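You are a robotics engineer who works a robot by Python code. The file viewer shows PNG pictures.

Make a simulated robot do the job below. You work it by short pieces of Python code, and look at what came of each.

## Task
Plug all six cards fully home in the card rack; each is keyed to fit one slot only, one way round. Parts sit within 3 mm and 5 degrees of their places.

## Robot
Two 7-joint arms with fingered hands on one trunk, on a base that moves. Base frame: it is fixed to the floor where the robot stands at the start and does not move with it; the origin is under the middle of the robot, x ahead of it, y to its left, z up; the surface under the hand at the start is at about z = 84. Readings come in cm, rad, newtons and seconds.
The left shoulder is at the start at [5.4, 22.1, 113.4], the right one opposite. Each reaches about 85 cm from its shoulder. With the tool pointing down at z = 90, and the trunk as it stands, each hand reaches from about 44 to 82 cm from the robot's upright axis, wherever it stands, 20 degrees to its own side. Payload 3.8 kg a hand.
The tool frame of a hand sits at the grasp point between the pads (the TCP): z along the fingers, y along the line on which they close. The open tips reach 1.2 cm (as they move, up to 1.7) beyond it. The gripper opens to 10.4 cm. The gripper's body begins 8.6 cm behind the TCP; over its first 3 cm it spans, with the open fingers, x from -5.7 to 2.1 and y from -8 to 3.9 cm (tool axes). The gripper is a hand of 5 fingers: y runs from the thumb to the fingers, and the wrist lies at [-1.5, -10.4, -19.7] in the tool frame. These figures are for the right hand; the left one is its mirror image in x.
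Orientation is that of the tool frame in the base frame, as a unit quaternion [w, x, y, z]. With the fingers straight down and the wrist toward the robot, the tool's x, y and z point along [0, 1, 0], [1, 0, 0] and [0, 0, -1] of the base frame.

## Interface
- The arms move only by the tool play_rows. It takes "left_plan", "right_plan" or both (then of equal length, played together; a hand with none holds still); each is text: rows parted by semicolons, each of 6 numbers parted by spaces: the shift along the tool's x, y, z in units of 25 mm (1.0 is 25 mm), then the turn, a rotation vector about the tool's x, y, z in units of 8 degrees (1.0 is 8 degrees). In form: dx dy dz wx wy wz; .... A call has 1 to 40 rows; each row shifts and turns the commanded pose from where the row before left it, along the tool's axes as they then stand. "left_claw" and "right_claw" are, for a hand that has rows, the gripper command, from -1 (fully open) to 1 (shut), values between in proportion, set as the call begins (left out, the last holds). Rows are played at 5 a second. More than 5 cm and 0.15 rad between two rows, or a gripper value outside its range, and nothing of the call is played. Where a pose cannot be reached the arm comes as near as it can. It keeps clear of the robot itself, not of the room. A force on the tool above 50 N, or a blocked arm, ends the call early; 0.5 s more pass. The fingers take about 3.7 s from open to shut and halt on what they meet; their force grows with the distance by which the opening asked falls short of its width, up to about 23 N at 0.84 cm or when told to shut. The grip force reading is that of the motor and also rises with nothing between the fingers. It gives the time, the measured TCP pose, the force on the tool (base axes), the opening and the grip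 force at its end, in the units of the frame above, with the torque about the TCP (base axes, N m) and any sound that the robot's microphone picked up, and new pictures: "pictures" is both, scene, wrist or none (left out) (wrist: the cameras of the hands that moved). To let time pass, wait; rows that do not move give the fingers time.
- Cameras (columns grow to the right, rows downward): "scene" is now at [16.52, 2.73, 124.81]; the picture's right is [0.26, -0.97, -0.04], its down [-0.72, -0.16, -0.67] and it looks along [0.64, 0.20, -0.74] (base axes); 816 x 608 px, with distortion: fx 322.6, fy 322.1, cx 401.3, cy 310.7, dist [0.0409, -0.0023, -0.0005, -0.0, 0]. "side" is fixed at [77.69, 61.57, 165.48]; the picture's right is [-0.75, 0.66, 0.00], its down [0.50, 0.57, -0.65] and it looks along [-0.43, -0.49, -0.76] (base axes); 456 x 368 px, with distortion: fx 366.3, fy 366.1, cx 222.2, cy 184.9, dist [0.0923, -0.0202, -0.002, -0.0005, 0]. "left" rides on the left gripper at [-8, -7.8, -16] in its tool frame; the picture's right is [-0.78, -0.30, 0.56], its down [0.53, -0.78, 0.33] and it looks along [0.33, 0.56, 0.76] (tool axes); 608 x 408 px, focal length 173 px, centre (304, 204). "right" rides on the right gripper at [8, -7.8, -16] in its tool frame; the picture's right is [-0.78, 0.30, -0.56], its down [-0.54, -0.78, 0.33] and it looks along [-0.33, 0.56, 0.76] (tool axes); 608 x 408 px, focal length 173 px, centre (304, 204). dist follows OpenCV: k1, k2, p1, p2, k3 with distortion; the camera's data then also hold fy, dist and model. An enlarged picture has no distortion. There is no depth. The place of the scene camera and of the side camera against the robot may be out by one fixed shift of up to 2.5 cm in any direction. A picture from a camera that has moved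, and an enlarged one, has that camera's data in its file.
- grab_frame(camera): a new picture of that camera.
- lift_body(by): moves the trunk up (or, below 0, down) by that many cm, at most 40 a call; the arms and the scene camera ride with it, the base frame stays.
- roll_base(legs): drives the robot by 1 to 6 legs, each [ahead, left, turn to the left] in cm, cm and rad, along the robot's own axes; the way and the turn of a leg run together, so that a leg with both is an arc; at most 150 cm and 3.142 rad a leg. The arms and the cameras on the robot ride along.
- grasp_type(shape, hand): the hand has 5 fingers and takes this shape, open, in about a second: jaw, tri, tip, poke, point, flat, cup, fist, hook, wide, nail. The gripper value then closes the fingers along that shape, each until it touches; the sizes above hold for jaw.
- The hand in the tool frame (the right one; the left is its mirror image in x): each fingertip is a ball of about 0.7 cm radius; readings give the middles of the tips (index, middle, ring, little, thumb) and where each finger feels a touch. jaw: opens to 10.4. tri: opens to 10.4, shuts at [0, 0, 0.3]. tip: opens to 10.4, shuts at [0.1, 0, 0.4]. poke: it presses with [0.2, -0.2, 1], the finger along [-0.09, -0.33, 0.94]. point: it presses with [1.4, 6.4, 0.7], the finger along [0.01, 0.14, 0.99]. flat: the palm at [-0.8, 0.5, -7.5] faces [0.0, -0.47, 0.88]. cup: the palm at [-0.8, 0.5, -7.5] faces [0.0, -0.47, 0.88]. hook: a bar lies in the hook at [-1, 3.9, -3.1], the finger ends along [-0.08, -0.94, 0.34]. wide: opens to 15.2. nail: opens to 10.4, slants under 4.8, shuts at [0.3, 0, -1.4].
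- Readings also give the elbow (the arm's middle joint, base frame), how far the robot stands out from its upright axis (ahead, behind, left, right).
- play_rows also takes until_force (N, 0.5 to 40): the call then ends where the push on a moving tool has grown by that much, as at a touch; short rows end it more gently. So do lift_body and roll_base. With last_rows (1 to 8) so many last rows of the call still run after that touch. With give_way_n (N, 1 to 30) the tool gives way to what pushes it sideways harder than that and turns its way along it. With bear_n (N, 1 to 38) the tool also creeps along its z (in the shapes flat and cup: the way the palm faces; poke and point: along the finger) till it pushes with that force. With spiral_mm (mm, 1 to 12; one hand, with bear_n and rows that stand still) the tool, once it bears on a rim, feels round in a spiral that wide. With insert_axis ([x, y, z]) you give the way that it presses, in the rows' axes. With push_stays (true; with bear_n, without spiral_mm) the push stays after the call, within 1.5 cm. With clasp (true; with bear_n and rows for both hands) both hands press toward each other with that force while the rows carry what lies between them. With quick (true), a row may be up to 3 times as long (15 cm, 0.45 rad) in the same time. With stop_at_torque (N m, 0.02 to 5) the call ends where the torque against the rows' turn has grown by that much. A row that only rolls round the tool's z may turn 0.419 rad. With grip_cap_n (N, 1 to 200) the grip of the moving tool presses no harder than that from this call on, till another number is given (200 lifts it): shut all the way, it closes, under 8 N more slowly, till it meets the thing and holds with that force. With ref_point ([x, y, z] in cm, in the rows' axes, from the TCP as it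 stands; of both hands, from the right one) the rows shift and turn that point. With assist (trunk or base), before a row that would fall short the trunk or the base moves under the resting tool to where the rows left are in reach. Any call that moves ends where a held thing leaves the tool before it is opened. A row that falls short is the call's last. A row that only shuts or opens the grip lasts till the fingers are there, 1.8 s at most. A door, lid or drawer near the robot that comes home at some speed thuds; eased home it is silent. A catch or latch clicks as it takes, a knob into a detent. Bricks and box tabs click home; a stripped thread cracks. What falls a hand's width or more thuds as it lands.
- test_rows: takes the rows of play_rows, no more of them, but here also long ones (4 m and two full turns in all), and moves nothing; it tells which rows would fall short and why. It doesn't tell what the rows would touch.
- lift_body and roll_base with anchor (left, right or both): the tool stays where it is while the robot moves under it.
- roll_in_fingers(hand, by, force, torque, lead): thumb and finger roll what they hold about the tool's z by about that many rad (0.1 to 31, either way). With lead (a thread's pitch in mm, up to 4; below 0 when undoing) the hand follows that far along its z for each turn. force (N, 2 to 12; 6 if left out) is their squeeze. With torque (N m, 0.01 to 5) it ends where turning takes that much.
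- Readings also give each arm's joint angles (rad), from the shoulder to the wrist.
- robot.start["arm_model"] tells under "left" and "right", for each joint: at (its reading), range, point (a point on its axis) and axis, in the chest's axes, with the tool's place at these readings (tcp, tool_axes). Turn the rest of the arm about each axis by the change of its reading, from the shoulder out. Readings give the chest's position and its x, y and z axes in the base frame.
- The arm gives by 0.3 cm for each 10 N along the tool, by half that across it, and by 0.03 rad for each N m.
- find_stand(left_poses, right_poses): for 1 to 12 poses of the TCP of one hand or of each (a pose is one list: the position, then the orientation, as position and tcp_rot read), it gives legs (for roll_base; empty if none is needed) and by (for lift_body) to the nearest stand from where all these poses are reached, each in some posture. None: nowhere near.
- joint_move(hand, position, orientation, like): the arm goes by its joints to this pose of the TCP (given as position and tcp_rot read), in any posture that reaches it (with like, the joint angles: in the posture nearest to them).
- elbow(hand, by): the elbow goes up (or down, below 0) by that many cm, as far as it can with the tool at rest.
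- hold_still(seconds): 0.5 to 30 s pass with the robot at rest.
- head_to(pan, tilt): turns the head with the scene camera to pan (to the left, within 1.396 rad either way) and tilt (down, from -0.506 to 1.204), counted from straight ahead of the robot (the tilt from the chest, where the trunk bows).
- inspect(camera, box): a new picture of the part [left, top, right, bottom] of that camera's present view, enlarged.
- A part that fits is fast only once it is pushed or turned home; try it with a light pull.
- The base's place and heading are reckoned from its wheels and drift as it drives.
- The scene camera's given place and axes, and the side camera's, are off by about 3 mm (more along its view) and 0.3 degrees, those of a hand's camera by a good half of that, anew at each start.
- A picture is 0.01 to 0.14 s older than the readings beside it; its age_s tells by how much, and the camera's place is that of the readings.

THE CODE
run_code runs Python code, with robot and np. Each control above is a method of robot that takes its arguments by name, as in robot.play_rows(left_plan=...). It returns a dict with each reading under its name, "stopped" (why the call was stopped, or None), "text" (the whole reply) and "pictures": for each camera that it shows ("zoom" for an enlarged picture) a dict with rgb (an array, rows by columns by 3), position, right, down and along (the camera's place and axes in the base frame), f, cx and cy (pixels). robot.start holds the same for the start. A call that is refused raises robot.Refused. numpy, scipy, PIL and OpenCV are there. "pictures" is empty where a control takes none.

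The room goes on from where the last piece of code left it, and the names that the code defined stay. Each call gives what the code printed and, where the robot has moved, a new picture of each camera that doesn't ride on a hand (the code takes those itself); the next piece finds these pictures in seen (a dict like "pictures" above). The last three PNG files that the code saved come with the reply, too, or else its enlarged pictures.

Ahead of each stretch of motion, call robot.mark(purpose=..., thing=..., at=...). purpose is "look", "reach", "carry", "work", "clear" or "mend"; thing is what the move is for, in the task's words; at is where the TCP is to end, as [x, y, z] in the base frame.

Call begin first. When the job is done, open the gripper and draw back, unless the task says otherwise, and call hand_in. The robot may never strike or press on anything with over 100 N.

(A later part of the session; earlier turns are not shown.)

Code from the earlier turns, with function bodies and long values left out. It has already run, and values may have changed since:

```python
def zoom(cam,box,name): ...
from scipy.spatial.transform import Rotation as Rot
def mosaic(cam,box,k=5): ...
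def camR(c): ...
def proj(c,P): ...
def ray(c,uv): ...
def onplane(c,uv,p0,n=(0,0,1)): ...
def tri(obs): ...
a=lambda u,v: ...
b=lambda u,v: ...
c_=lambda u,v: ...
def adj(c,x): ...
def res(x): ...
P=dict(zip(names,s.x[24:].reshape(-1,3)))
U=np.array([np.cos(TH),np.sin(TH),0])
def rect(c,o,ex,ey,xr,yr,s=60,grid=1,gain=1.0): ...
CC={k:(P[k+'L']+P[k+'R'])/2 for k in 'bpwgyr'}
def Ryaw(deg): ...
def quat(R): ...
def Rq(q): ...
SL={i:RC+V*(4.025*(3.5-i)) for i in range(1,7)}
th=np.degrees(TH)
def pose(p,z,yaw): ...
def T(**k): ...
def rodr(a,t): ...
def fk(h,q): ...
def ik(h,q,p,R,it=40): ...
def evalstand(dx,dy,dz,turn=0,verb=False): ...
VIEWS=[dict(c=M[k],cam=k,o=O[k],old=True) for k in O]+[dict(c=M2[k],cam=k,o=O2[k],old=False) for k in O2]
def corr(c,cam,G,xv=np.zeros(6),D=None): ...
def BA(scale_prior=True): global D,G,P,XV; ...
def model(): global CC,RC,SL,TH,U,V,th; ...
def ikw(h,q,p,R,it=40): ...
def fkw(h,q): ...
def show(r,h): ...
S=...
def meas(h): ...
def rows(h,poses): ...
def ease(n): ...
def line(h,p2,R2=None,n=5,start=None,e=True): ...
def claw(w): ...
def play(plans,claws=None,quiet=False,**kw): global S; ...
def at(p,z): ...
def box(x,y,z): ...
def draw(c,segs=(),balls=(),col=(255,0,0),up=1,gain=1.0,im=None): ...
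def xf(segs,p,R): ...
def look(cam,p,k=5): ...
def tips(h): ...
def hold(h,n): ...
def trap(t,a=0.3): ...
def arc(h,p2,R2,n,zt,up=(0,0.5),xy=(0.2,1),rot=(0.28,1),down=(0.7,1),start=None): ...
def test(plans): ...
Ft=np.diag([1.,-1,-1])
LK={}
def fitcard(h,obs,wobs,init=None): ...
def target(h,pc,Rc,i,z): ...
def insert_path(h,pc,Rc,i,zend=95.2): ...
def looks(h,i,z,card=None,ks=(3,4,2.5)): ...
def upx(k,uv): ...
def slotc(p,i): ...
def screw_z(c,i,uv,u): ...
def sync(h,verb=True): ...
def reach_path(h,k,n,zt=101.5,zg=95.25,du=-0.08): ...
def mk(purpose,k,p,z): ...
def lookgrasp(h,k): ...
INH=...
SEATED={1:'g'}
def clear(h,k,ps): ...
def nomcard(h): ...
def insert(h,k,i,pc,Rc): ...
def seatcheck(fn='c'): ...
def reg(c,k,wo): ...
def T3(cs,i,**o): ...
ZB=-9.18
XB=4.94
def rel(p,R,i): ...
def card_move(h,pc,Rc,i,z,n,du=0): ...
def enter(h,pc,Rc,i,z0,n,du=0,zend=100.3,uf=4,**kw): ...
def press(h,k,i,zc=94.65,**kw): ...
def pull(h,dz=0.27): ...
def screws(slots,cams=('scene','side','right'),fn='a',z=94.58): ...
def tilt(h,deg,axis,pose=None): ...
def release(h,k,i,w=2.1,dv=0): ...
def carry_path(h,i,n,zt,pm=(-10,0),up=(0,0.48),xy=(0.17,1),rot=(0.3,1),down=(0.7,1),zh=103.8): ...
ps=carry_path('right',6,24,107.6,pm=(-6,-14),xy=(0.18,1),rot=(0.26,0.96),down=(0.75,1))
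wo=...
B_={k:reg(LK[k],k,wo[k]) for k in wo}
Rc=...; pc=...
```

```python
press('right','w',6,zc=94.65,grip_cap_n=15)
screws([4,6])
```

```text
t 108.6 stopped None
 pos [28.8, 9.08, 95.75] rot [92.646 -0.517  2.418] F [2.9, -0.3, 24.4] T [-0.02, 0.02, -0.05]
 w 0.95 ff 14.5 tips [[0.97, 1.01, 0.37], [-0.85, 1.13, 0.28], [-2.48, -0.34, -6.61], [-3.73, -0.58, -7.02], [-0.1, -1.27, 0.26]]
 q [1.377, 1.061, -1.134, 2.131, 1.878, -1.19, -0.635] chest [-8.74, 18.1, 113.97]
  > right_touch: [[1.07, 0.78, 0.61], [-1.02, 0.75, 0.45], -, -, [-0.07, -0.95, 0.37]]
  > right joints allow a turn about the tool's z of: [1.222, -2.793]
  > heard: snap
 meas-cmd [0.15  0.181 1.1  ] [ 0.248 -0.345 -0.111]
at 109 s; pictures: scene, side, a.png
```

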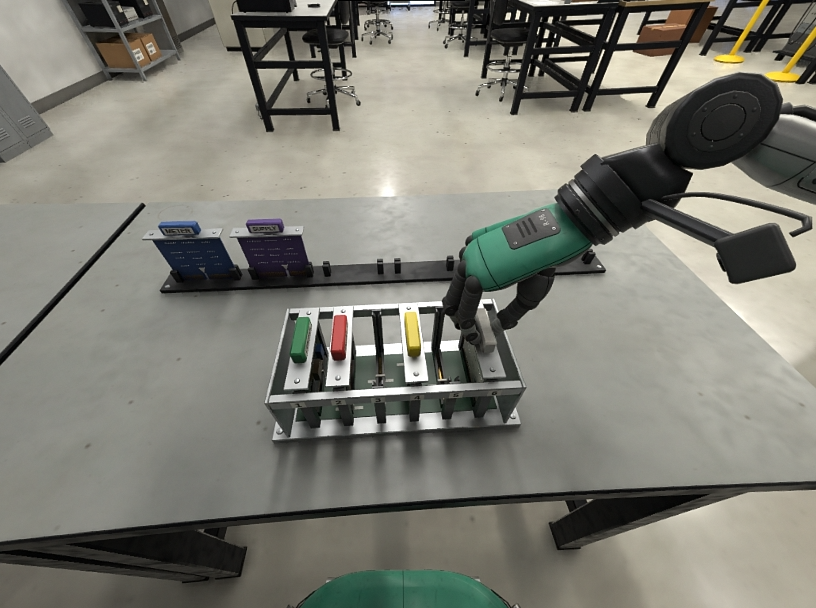

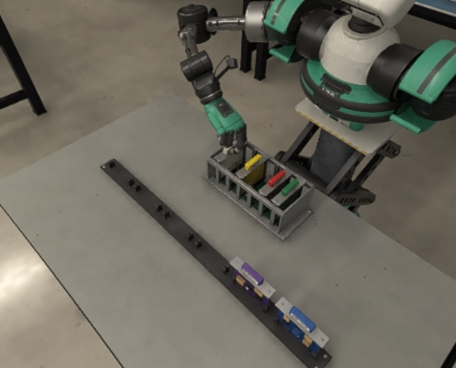

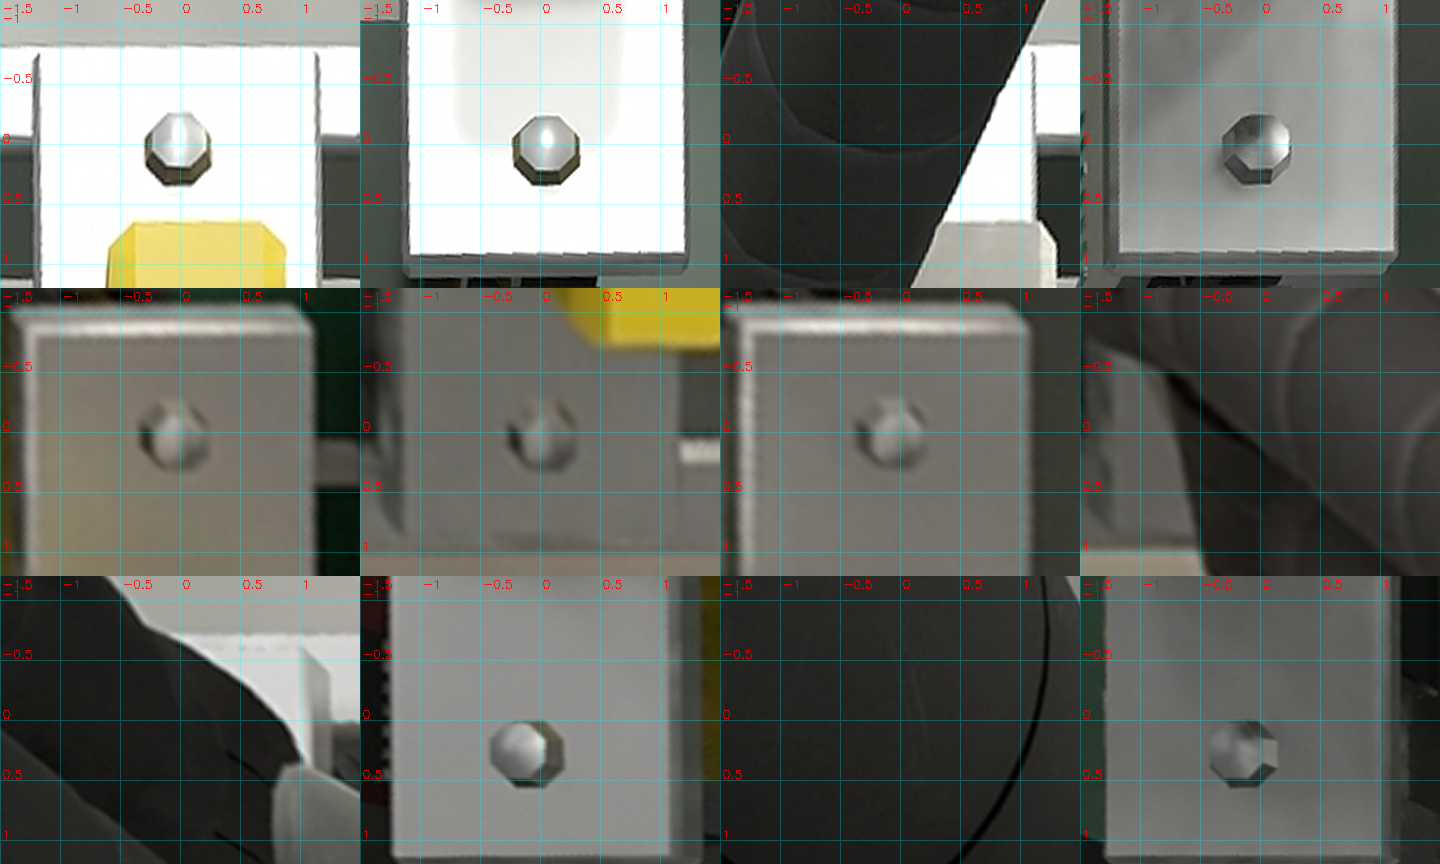

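```python
SEATED[6]='w'
z0=meas('right')[0][2]
pull('right',0.36)
if meas('right')[0][2]<z0+0.35 and S['right_contact_force'][2]<-2 and release('right','w',6):
    mk('reach','b',CC['b'],95.45)
    S=robot.grasp_type(shape='tri',hand='left');show(S,'left');sync('left')
    n=22
    pr=arc('right',np.array([33,-16,105.]),Ryaw(60),n,105,up=(0,0.45),xy=(0.2,0.95),rot=(0.22,0.95))
    pl=arc('left',at(CC['b']+0.03*U,95.45),Ryaw(th),n,101.5,up=(0,0.75),xy=(0,0.72),rot=(0,0.7),down=(0.58,1))
    for p,R in pl[::2]:print(p)
    if 'every row is in reach' in test({'right':pr,'left':pl}):
        play({'right':pr,'left':pl},{'left':claw(2.3)});lookgrasp('left','b');screws([4,6],('scene','side'),'b')
```

```text
t 109.9 stopped None
 pos [28.62, 8.99, 95.96] rot [92.981  0.057  2.178] F [-0.3, 0.1, -5.3] T [-0.05, -0.03, -0.01]
 w 0.82 ff 15.0 tips [[0.81, 1.14, 0.46], [-0.92, 1.08, 0.4], [-2.48, -0.34, -6.61], [-3.73, -0.58, -7.02], [-0.09, -1.15, 0.3]]
 q [1.41, 1.058, -1.159, 2.126, 1.895, -1.197, -0.63] chest [-8.43, 18.12, 113.89]
  > right_touch: [[0.87, 0.66, 0.34], [-0.93, 0.74, 0.41], -, -, [0.08, -0.73, 0.28]]
  > right joints allow a turn about the tool's z of: [3.142, -2.793]
 meas-cmd [-0.03   0.091 -0.15 ] [0.007 0.216 0.245]
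t 112.7 stopped None
 pos [28.8, 8.99, 96.31] rot [92.865 -0.06   2.178] F [-0.9, -0.3, 0.5] T [0.0, 0.04, -0.02]
 w 2.28 ff 0.0 tips [[0.87, 1.68, 0.35], [-0.94, 1.69, 0.4], [-2.41, -0.68, -5.49], [-3.64, -0.81, -6.21], [0.02, -1.77, 0.15]]
 q [1.415, 1.058, -1.152, 2.124, 1.901, -1.204, -0.627] chest [-8.47, 18.14, 113.9]
  > right joints allow a turn about the tool's z of: [3.142, -2.793]
 meas-cmd [0.15  0.091 0.   ] [0.008 0.104 0.126]
t 113.6 stopped None
 pos [24.95, 68.27, 108.04] rot [-0.081 -0.081 -0.081] F [-0.1, -0.2, 0.6] T [0.0, 0.02, 0.0]
 w 10.21 ff 0.1 tips [[-0.89, 5.85, 0.33], [0.86, 5.89, 0.37], [2.52, -0.82, -5.03], [3.64, -0.93, -5.44], [-0.02, -5.85, 0.17]]
 q [1.452, 2.129, -0.97, 2.021, 1.885, -1.182, -0.026] chest [-8.47, 18.14, 113.9]
sync left [ 24.89  68.32 108.02] change [ 0.013 -0.011  0.02 ] [0. 0. 0.]
[ 25.125  68.162 107.963]
[ 27.005  66.896 107.507]
[ 30.752  64.376 106.595]
[ 35.221  61.37  105.466]
[ 39.69   58.363 104.337]
[ 44.158  55.357 103.208]
[ 47.767  52.929 102.189]
[ 49.498  51.765 100.782]
[49.664 51.654 98.83 ]
[49.664 51.654 96.96 ]
[49.664 51.654 95.619]
every row is in reach
left fingertips at the last pose, as now bent (base frame): [[55.5, 51.2, 95.1], [55.5, 52.9, 95.0], [48.7, 54.1, 100.4], [48.6, 55.2, 101.0], [43.8, 51.3, 95.2]]
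right fingertips at the last pose, as now bent (base frame): [[33.1, -14.0, 104.6], [34.7, -14.9, 104.6], [34.9, -17.8, 110.5], [35.9, -18.5, 111.2], [32.1, -17.5, 104.8]]
t 118.3 stopped None
 pos [32.89, -15.93, 104.99] rot [59.982  0.081  0.14 ] F [-0.2, 0.0, 0.5] T [-0.01, 0.02, 0.03]
 w 2.34 ff 0.1 tips [[0.89, 1.77, 0.36], [-0.94, 1.69, 0.4], [-2.41, -0.68, -5.49], [-3.64, -0.81, -6.21], [0.02, -1.77, 0.15]]
 q [1.463, 1.548, -0.97, 1.868, 2.082, -1.391, -0.682] chest [-8.47, 18.12, 113.92]
  > left joints allow a turn about the tool's z of: [1.92, -2.443]
  > right joints allow a turn about the tool's z of: [1.92, -1.047]
 meas-cmd [-0.11  0.07 -0.01] [ 0.14   0.081 -0.018]
t 118.3 stopped None
 pos [49.65, 51.66, 95.44] rot [ 3.079  0.    -0.   ] F [-1.0, 0.3, -0.7] T [0.02, 0.03, -0.03]
 w 2.47 ff 0.1 tips [[-0.9, 1.91, 0.37], [0.78, 1.83, 0.44], [2.57, -0.71, -5.47], [3.56, -0.83, -6.19], [-0.02, -1.99, 0.29]]
 q [1.232, 1.107, -0.895, 1.696, 1.047, -1.262, 0.559] chest [-8.47, 18.12, 113.92]
  > left joints allow a turn about the tool's z of: [1.92, -2.443]
  > right joints allow a turn about the tool's z of: [1.92, -1.047]
 meas-cmd [-0.014  0.006 -0.01 ] [ 0.     0.    -0.164]
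at 118 s; pictures: scene, side, a.png, c.png, b.png
```

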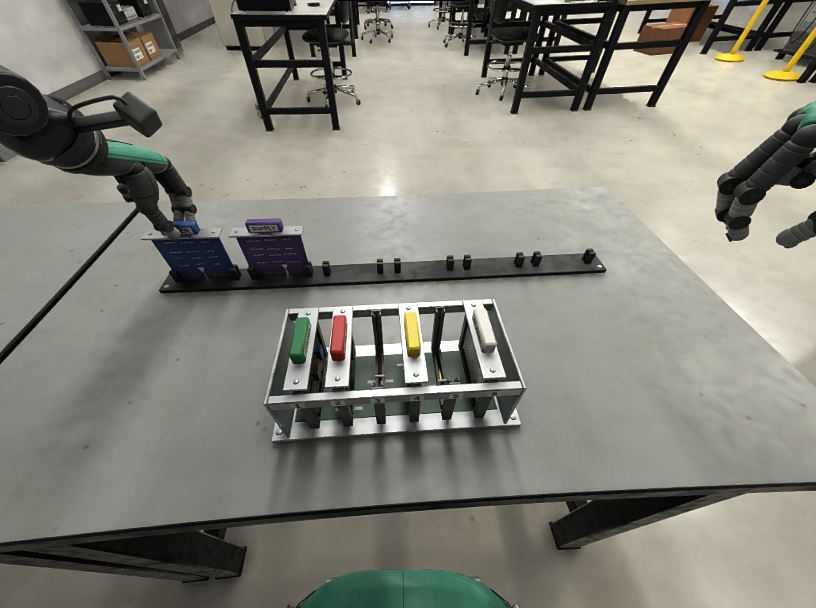

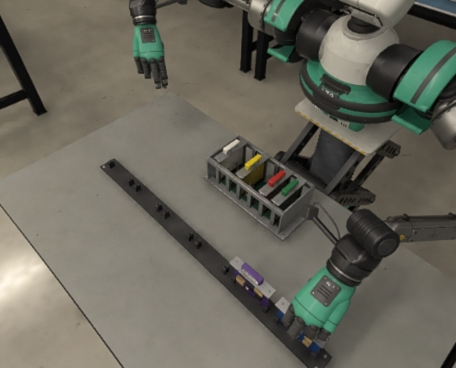

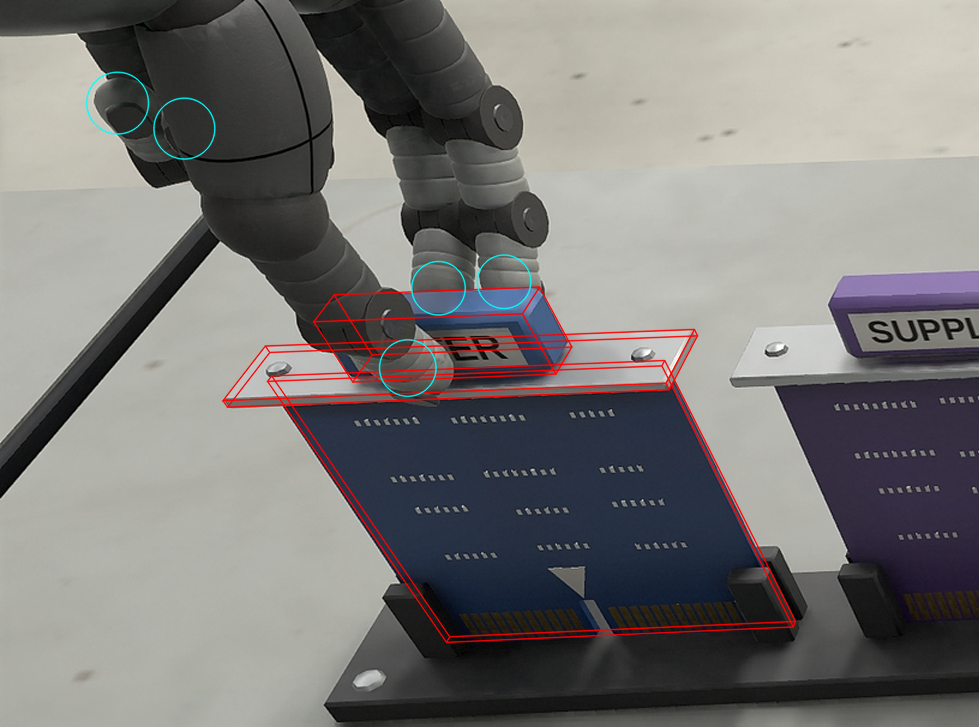

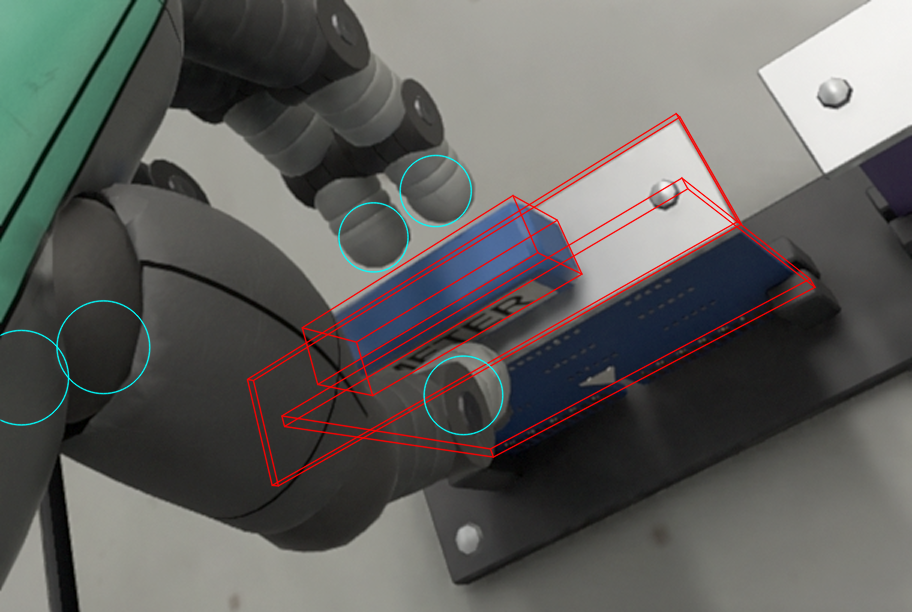

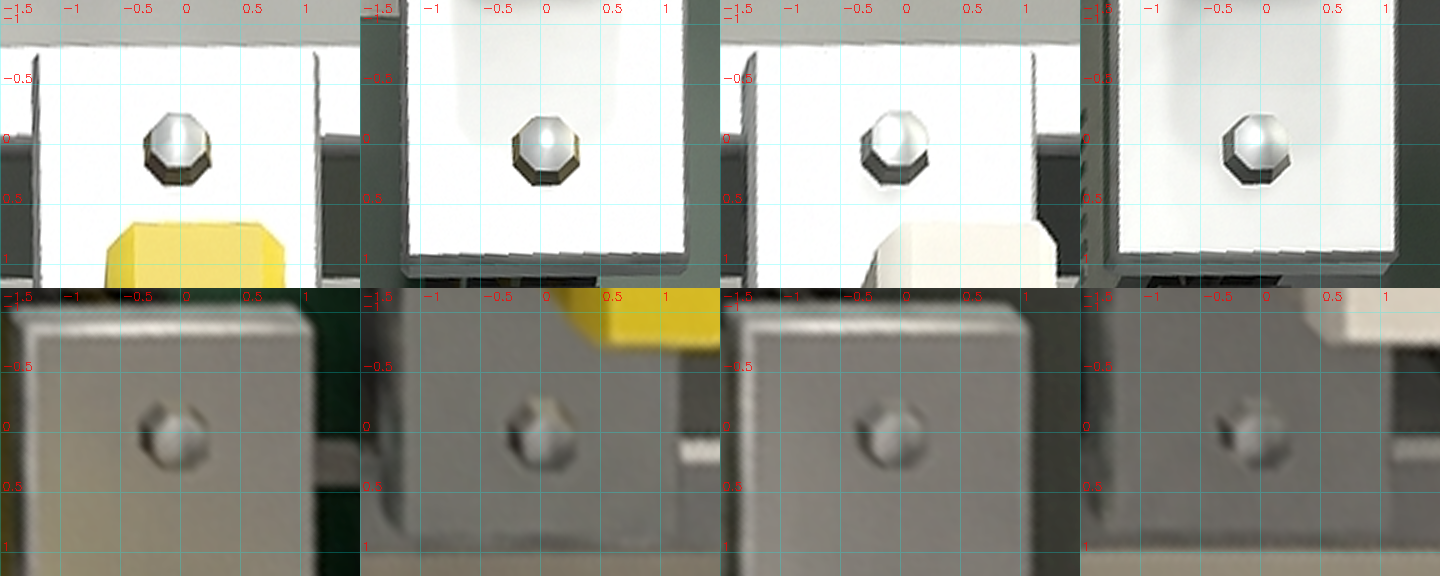

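```python
INH['left']=(np.array([0.1,-0.08,1.55]),Rot.from_rotvec(np.radians([1.9,0,0])).as_matrix()@Ft)
play({'left':hold('left',1)},{'left':1.0},grip_cap_n=10)
ps=carry_path('left',3,29,108.8,pm=(-9,-4),up=(0,0.48),xy=(0.16,0.93),rot=(0.26,0.9),down=(0.8,1));clear('left','b',ps);r=test({'left':ps})
```

```text
t 119.8 stopped None
 pos [49.64, 51.65, 95.44] rot [ 3.079 -0.004 -0.162] F [-0.9, 0.2, 0.2] T [-0.02, -0.02, 0.02]
 w 1.07 ff 9.8 tips [[-0.87, 0.96, 0.46], [0.91, 1.02, 0.47], [2.45, -0.69, -5.98], [3.44, -0.75, -6.58], [-0.06, -1.39, 0.12]]
 q [1.232, 1.107, -0.895, 1.696, 1.047, -1.262, 0.56] chest [-8.48, 18.13, 113.92]
  > left_touch: [[-0.92, 0.48, 0.44], [0.9, 0.41, 0.4], -, -, [0.03, -0.87, 0.25]]
  > left joints allow a turn about the tool's z of: [1.92, -2.443]
 meas-cmd [-0.024 -0.004 -0.01 ] [-0.162 -0.005 -0.164]
{'p': 1.6, 'ph': 4.4, 'rack': 0.9, 1: 3.3, '1h': 1.6, 2: 2.8, '2h': 1.6, 4: 2.8, '4h': 2.5} max step 3.07047764388773 0.12092604824718951
[[0.0, 0.0, 0.2], [0.0, 0.0, 0.7], [0.0, 0.0, 1.5], [0.0, 0.0, 2.6], [-0.0, -0.0, 4.0], [-0.2, -0.1, 5.4], [-0.5, -0.2, 6.7], [-1.0, -0.5, 8.1], [-1.7, -0.9, 9.5]]
every row is in reach
left fingertips at the last pose, as now bent (base frame): [[27.4, 19.7, 105.0], [29.2, 19.8, 105.0], [30.6, 21.8, 111.3], [31.6, 22.0, 112.0], [28.1, 22.2, 105.1]]
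at 120 s; pictures: scene, side
```

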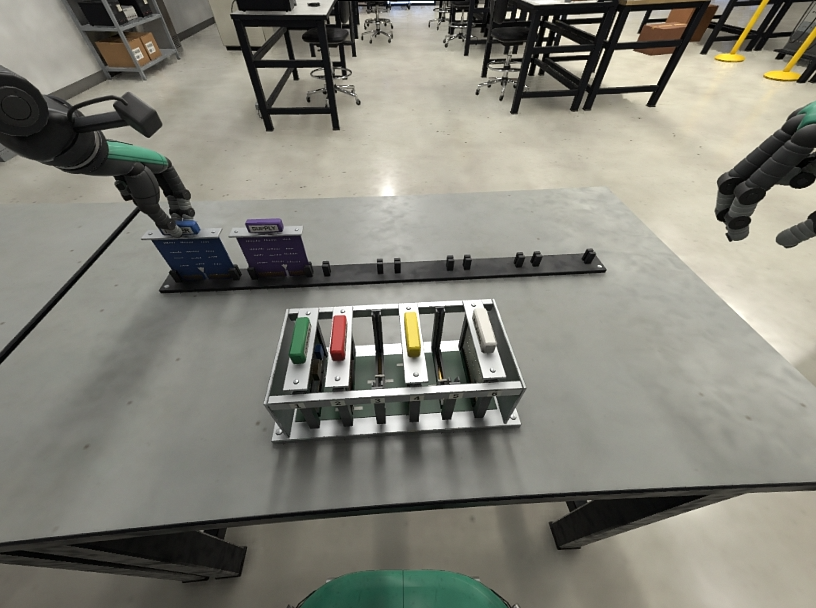

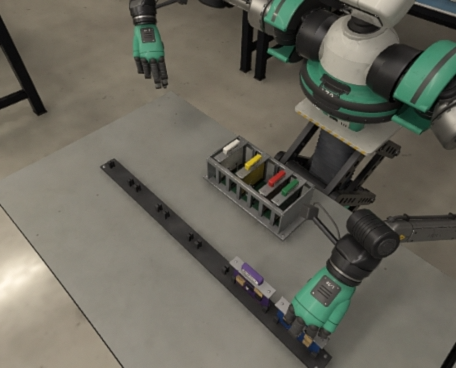

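```python
mk('carry','b',SL[3],95.9)
play({'left':ps})
looks('left',3,98,ks=(3,4,2.5))
```

```text
t 126.1 stopped None
 pos [28.41, 20.89, 105.29] rot [-86.79   -0.058  -2.063] F [-0.3, -1.1, -0.2] T [0.01, -0.02, -0.03]
 w 1.07 ff 9.8 tips [[-0.72, 0.94, 0.36], [0.85, 1.0, 0.42], [2.53, -0.46, -6.54], [3.73, -0.48, -7.13], [-0.06, -1.39, 0.12]]
 q [1.388, 0.723, -0.838, 2.086, 1.735, -1.463, -0.204] chest [-8.43, 18.12, 113.85]
  > left_touch: [[-0.77, 0.53, 0.44], [0.84, 0.46, 0.41], -, -, [0.01, -0.89, 0.24]]
  > left joints allow a turn about the tool's z of: [2.793, -3.665]
 meas-cmd [ 0.23   0.085 -0.062] [-0.166  0.049 -0.033]
at 126 s; pictures: scene, side, a.png, b.png, c.png
```

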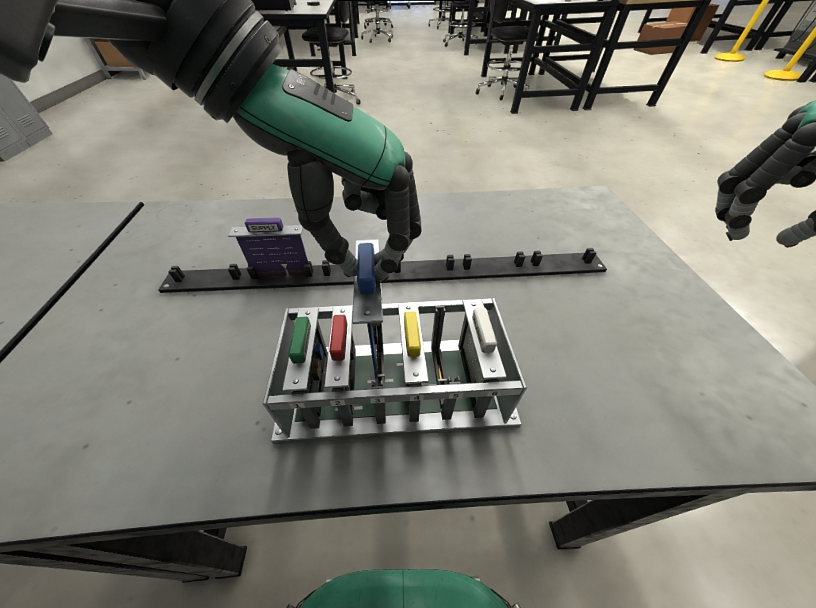

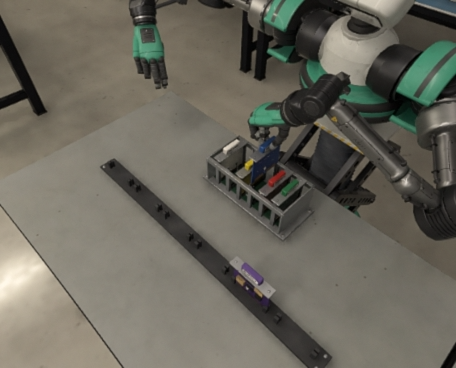

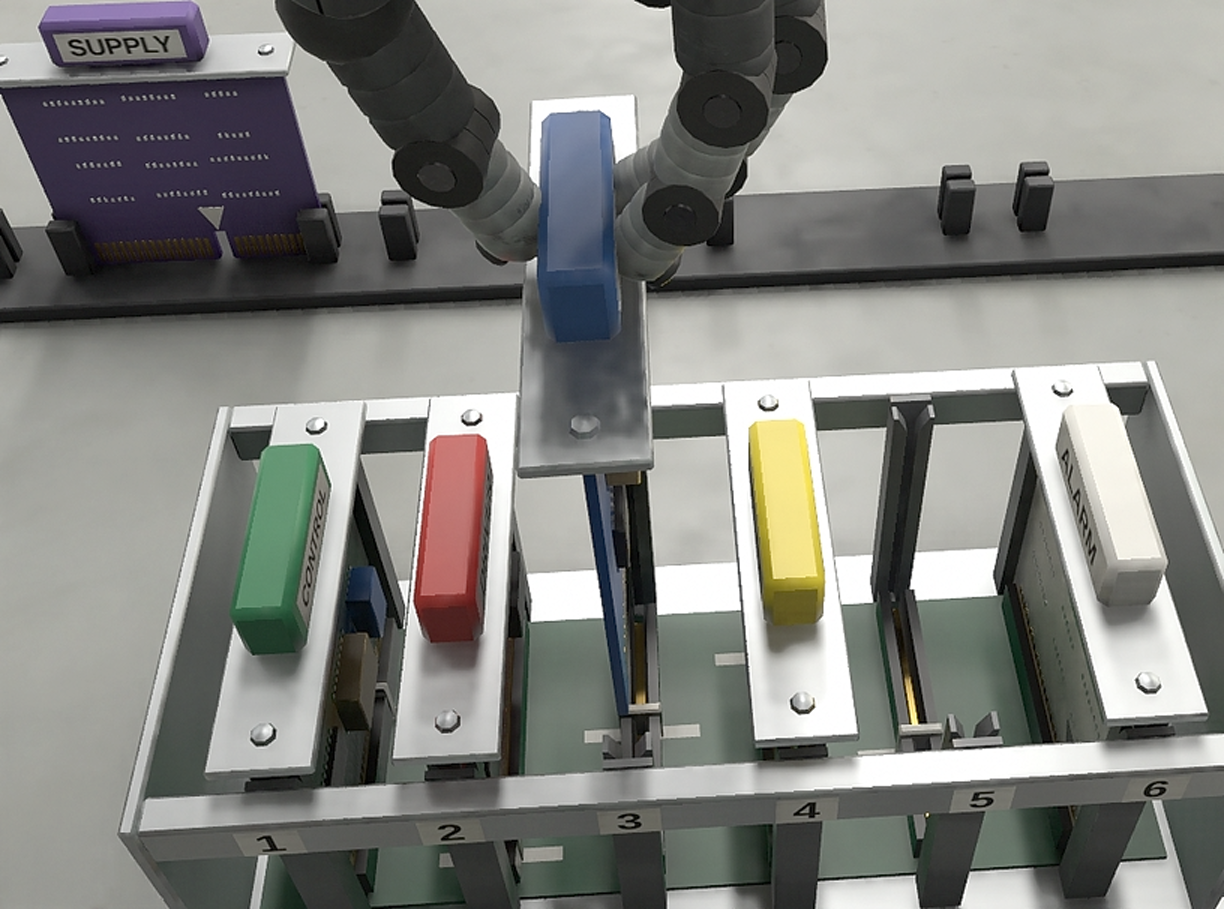

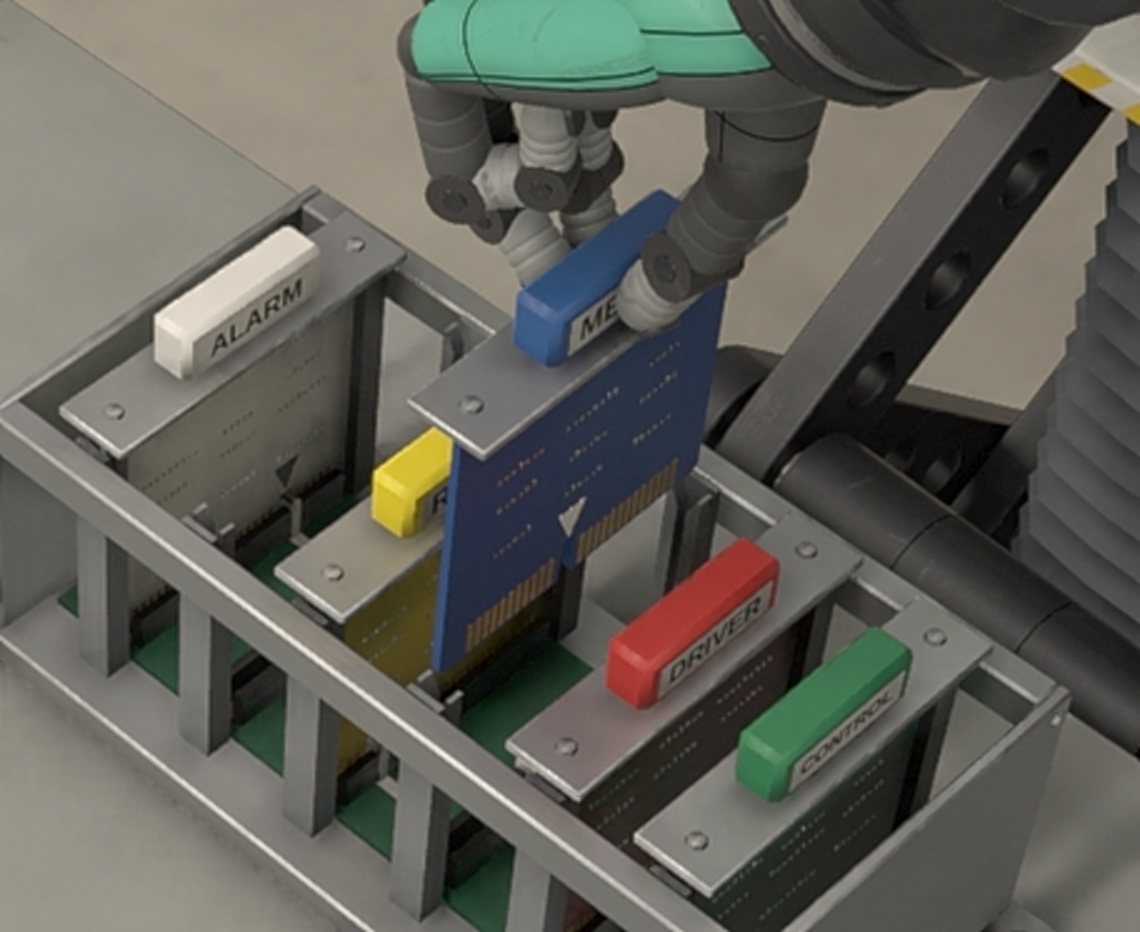

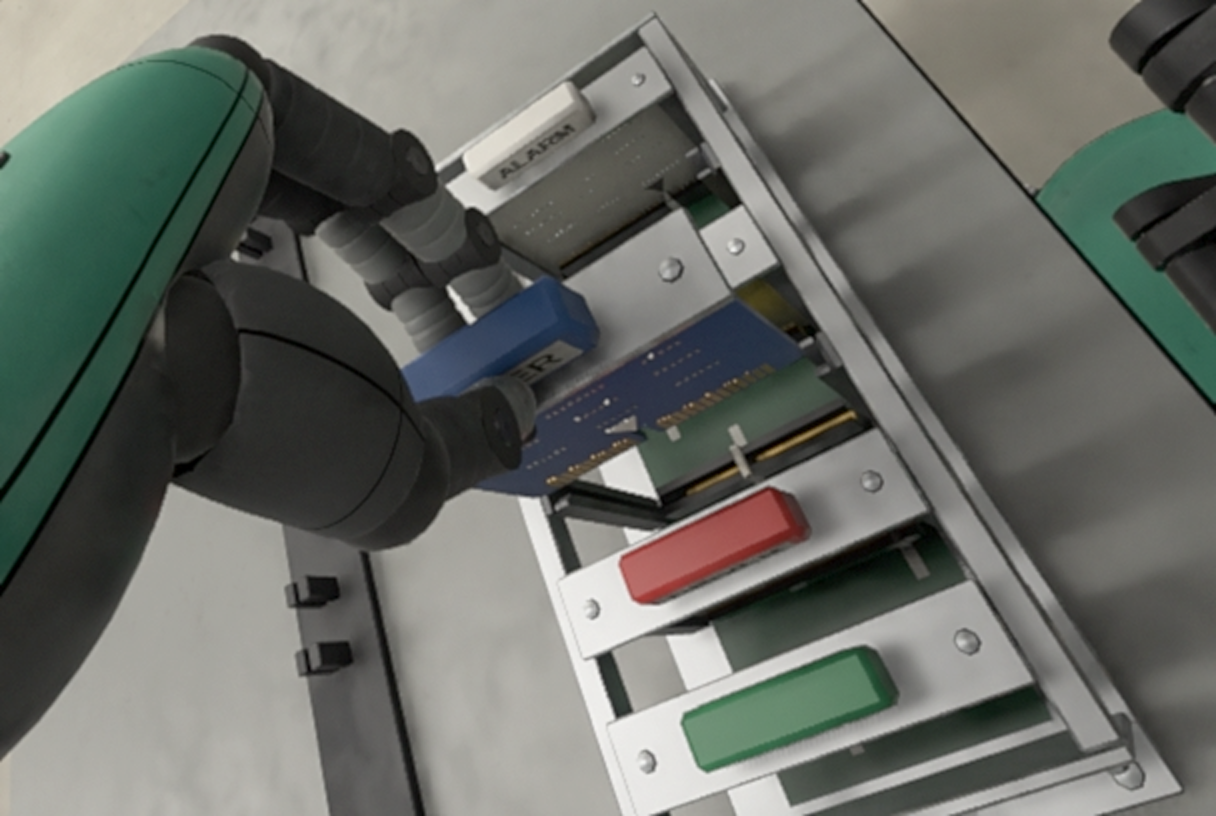

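```python
wo={'scene':{'pR':(266,49),'k5':(920,727),'1n':(263,733),'2n':(447,720),'2f':(472,416),'4n':(803,702),'4f':(768,402)},
  'side':{'1n':(935,637),'2n':(807,549),'2f':(567,746),'4f':(333,572)},
  'left':{'1n':(967,641),'2n':(871,481),'2f':(591,608),'4n':(736,245),'k3':(741,460)}}
B_={k:reg(LK[k],k,wo[k]) for k in wo}
P['1f']=T3(B_,1,scene=(316,425),side=(697,840));P['6f']=T3(B_,6,scene=(1062,387),side=(115,411));P['6n']=T3(B_,6,scene=(1148,682),side=(354,244))
wo['left'].update({'1f':(647,762),'6n':(638,79)})
pc,Rc=fitcard('left',{'scene':[((-4.6,0,.1),(584,426)),((-XB,0,ZB),(622,716)),((-5.5,1.2,0),(517,469)),((-5.5,-1.2,0),(652,462)),((5.5,1.2,0),(532,101)),((5.5,-1.2,0),(636,96))],
 'side':[((4.6,0,.1),(471,404)),((XB,0,ZB),(437,671)),((0.3,.12,-7.85),(567,537)),((5.5,1.2,0),(478,455)),((5.5,-1.2,0),(408,401)),((-5.5,1.2,0),(788,219))],
 'left':[((-4.6,0,.1),(670,268)),((-XB,.12,ZB),(805,355)),((XB,.12,ZB),(538,497)),((0.3,.12,-7.85),(638,428))]},wo)
rel(pc,Rc,3)
```

```text
[ 4.586  0.082 94.585] [[0.1, -0.0], [0.1, 0.0]]
    [ 4.622  0.099 94.634] [[-0.1, 0.1], [-0.1, -0.1]]
    [-4.571  0.046 94.596] [[0.4, -0.2], [0.3, 0.3]]
scene [[0.0, -1.3], [0.7, -0.8], [-1.3, 1.8], [1.1, 0.1], [-0.3, 0.5], [2.0, -0.3]] | [[-0.0, 0.6], [0.5, 0.9], [-0.2, 0.2], [0.3, -0.2], [-0.3, 1.1], [-0.9, -1.4], [-0.3, -1.1]] [ 0.056  0.027 -0.001] [-0.016  0.017  0.035]
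side [[-1.1, 0.6], [-0.6, -0.4], [1.1, 1.7], [4.3, 0.2], [-3.6, -0.2], [1.6, -1.7]] | [[0.0, 0.6], [-0.7, 0.5], [-0.3, -0.1], [-0.2, -0.6]] [ 0.007 -0.001 -0.003] [ 0.    -0.013  0.004]
left [[-0.5, 0.9], [0.1, -0.5], [0.3, 0.2], [-0.4, 0.5]] | [[-0.5, 1.0], [0.2, 0.0], [0.7, 0.1], [-0.6, 1.1], [-0.5, 0.1], [-0.9, -1.0], [0.7, -0.3]] [ 0.269  0.121 -0.033] [ 0.06  -0.118 -0.01 ]
in hand [ 0.189 -0.187  1.456] [ 1.434 -0.784 -0.54 ]
   (0, 0, 0) [  0.322   0.178 103.828]
   (4.94, 0, -9.18) [ 5.125  0.119 94.576]
   (-4.94, 0, -9.18) [-4.753  0.035 94.723]
at 126 s; pictures: none, as the robot has not moved
```

```python
play({'left':card_move('left',pc,Rc,3,103.15,4)})
looks('left',3,98,ks=(3,4,2.5))
```

```text
t 127.2 stopped None
 pos [28.02, 20.79, 104.58] rot [-87.028  -0.605  -1.245] F [-0.2, 0.4, -1.4] T [0.02, 0.03, 0.03]
 w 1.07 ff 9.7 tips [[-0.72, 0.94, 0.36], [0.85, 1.0, 0.42], [2.53, -0.46, -6.54], [3.73, -0.48, -7.13], [-0.06, -1.39, 0.12]]
 q [1.379, 0.724, -0.85, 2.105, 1.714, -1.457, -0.199] chest [-8.44, 18.13, 113.85]
  > left_touch: [[-0.79, 0.48, 0.46], [0.88, 0.48, 0.47], -, -, [-0.04, -0.9, 0.27]]
  > left joints allow a turn about the tool's z of: [2.793, -3.665]
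 meas-cmd [ 0.059  0.154 -0.056] [0.061 0.284 0.257]
at 127 s; pictures: scene, side, a.png, b.png, c.png
```

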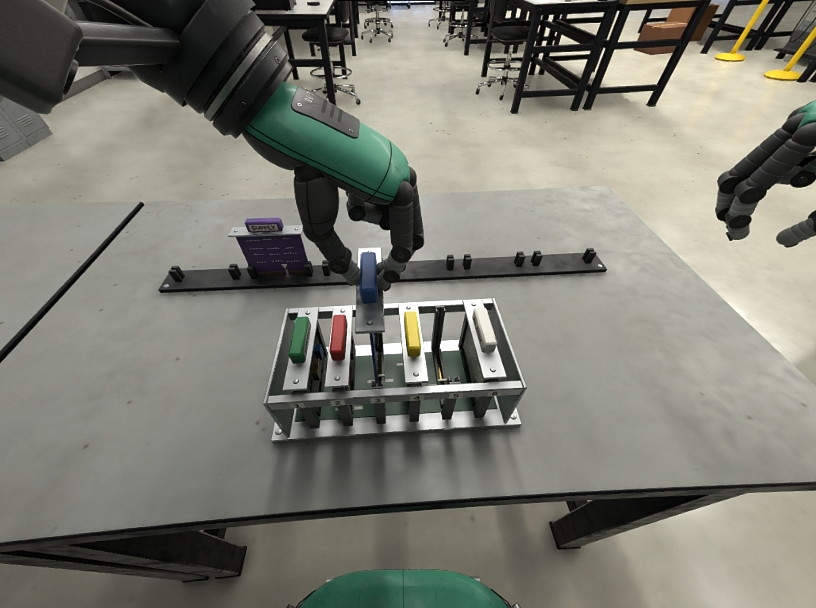

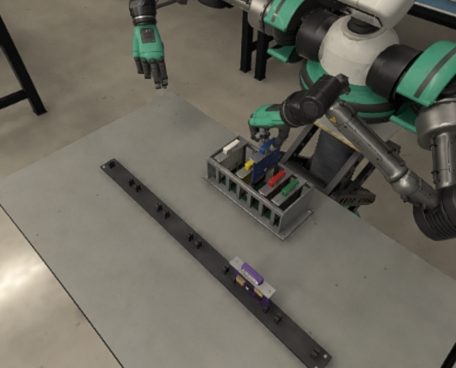

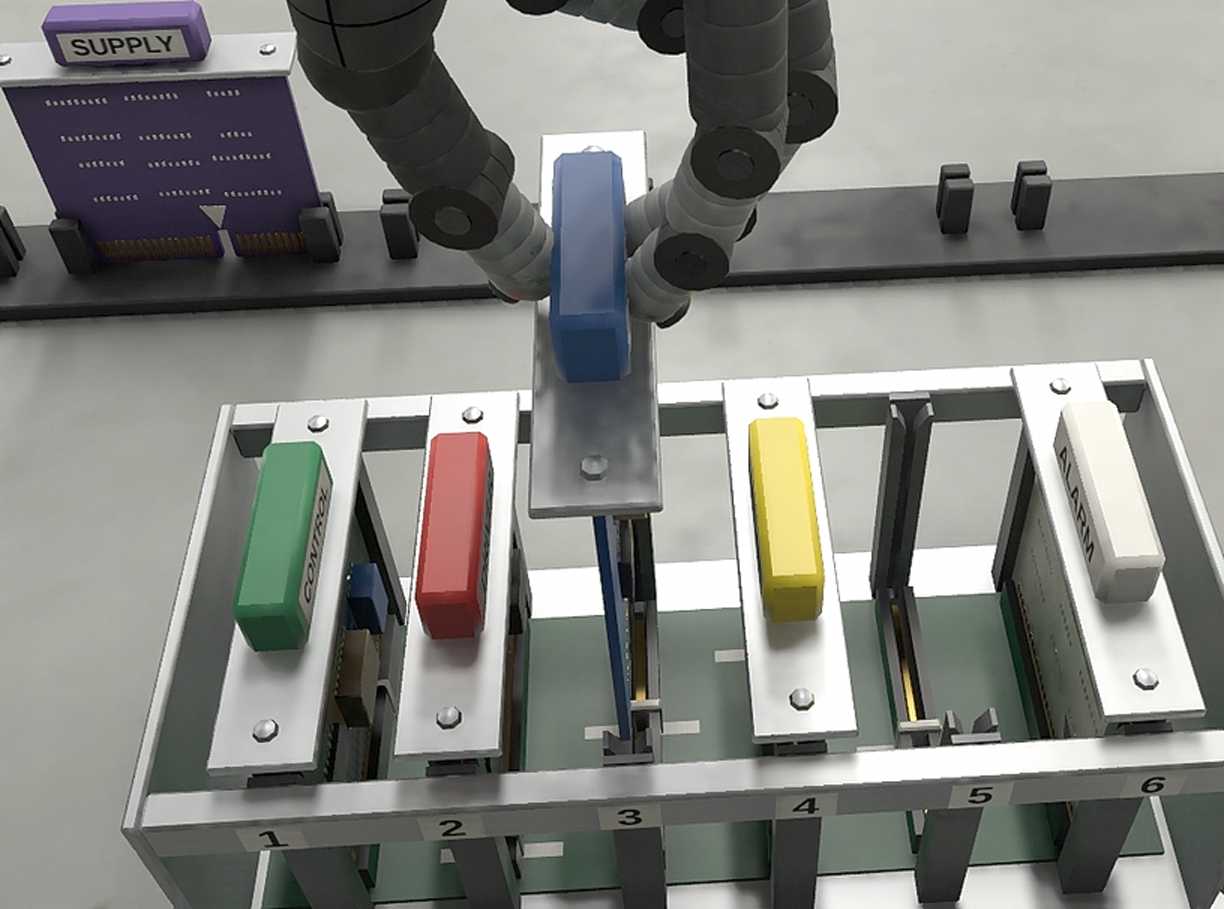

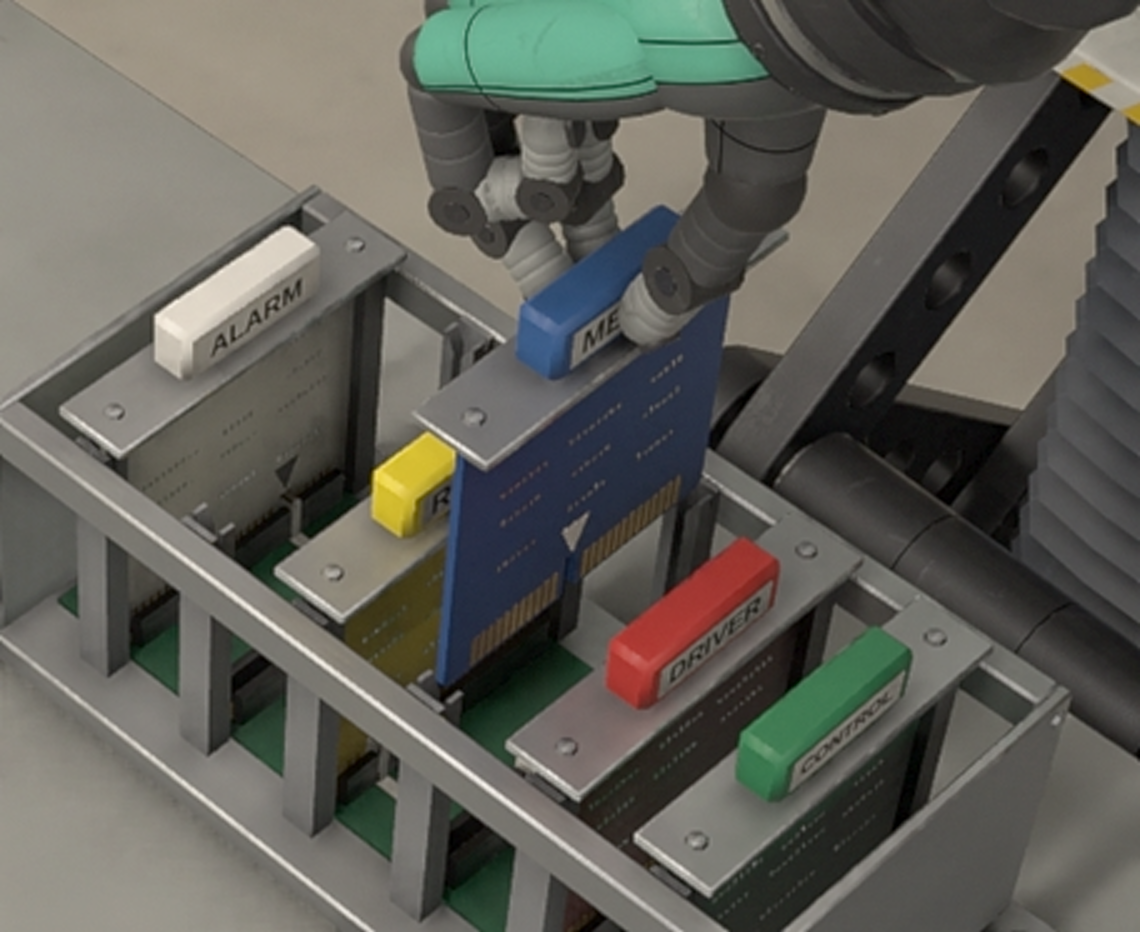

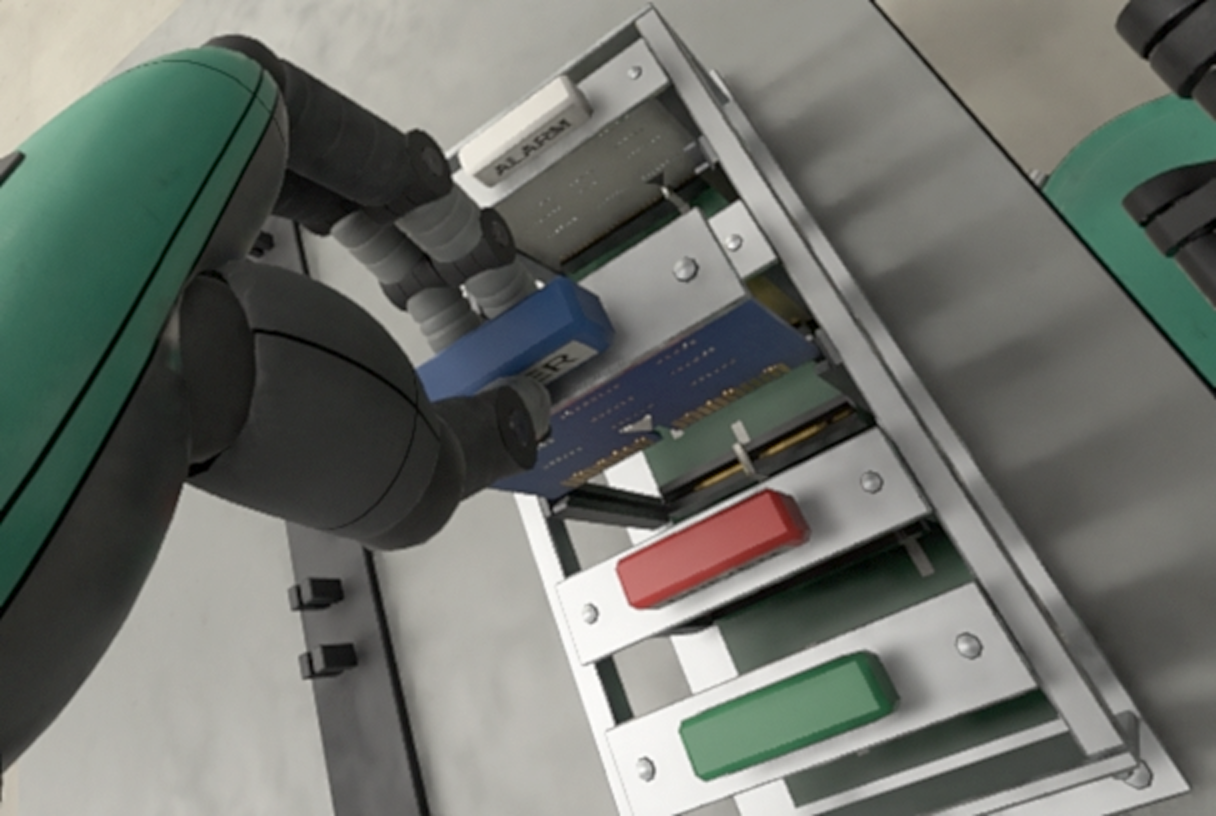

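```python
wo={'scene':{'pR':(268,49),'k5':(919,724),'1n':(265,729),'2n':(448,716),'2f':(473,414),'4n':(802,698),'4f':(768,400),'1f':(318,423),'6f':(1060,385),'6n':(1146,678)},
  'side':{'1n':(935,637),'2n':(807,549),'2f':(567,746),'4f':(333,572)},
  'left':{'1n':(969,645),'2n':(871,481),'2f':(590,613),'4n':(733,241),'k3':(745,458),'1f':(645,769),'6n':(634,72)}}
pc,Rc=fitcard('left',{'scene':[((-4.6,0,.1),(594,466)),((-XB,0,ZB),(625,739)),((-5.5,1.2,0),(528,511)),((-5.5,-1.2,0),(662,504)),((5.5,1.2,0),(541,136)),((5.5,-1.2,0),(645,131))],
 'side':[((4.6,0,.1),(475,416)),((XB,0,ZB),(442,683)),((0.3,.12,-7.85),(571,552)),((5.5,1.2,0),(483,466)),((5.5,-1.2,0),(412,413)),((-5.5,1.2,0),(790,234))],
 'left':[((-4.6,0,.1),(685,268)),((-XB,.12,ZB),(820,354)),((XB,.12,ZB),(553,497)),((0.3,.12,-7.85),(653,428))]},wo)
rel(pc,Rc,3)
e=[slotc(pc+Rc@[s_*XB,0,ZB],3)[:2]-[s_*XB,0] for s_ in (1,-1)]
if np.abs(e).max()<0.22:
    enter('left',pc,Rc,3,103.0,2)
    looks('left',3,95,ks=(4,5,3))
```

```text
scene [[0.2, -0.1], [0.6, 1.1], [-0.8, 0.8], [-0.0, 0.2], [0.1, -0.7], [1.0, -0.4]] | [[0.2, 0.5], [0.3, 0.4], [0.0, 0.3], [0.6, -0.1], [-0.1, 0.9], [-0.4, -1.0], [-0.7, -1.1], [-0.1, -0.1], [-0.2, 0.0], [-0.0, -0.0]] [ 0.038  0.028 -0.008] [-0.023  0.     0.044]
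side [[-0.9, 0.4], [-0.8, 0.3], [0.9, 0.9], [3.4, 0.2], [-2.8, -0.2], [1.1, -0.8]] | [[0.1, 0.5], [-0.7, 0.5], [-0.2, -0.1], [-0.1, -0.7]] [ 0.007 -0.001 -0.004] [ 0.    -0.013  0.004]
left [[-1.1, 0.2], [-0.2, -0.5], [0.3, 0.5], [-0.5, 0.3]] | [[-0.5, 0.9], [0.3, 0.4], [0.0, -0.3], [0.2, 0.8], [-1.4, -0.4], [0.3, -0.4], [1.1, -0.5]] [ 0.172  0.104 -0.005] [ 0.04  -0.082 -0.027]
in hand [ 0.217 -0.133  1.521] [ 1.264 -0.862 -0.638]
   (0, 0, 0) [ -0.028   0.064 103.058]
   (4.94, 0, -9.18) [ 4.859  0.093 93.85 ]
   (-4.94, 0, -9.18) [-5.021  0.029 93.907]
t 129.7 stopped None
 pos [28.03, 20.74, 101.82] rot [-87.492  -1.061  -1.352] F [0.1, 0.3, -1.3] T [0.03, -0.01, 0.0]
 w 1.06 ff 10.5 tips [[-0.72, 0.94, 0.36], [0.85, 1.0, 0.42], [2.53, -0.46, -6.54], [3.73, -0.48, -7.13], [-0.06, -1.39, 0.12]]
 q [1.318, 0.747, -0.873, 2.135, 1.665, -1.415, -0.236] chest [-8.44, 18.13, 113.85]
  > left_touch: [[-0.82, 0.52, 0.43], [0.83, 0.45, 0.42], -, -, [0.02, -0.89, 0.25]]
  > left joints allow a turn about the tool's z of: [2.793, -3.665]
 meas-cmd [ 0.018  0.088 -0.028] [-0.101  0.004  0.045]
at 130 s; pictures: scene, side, a.png, b.png, c.png
```

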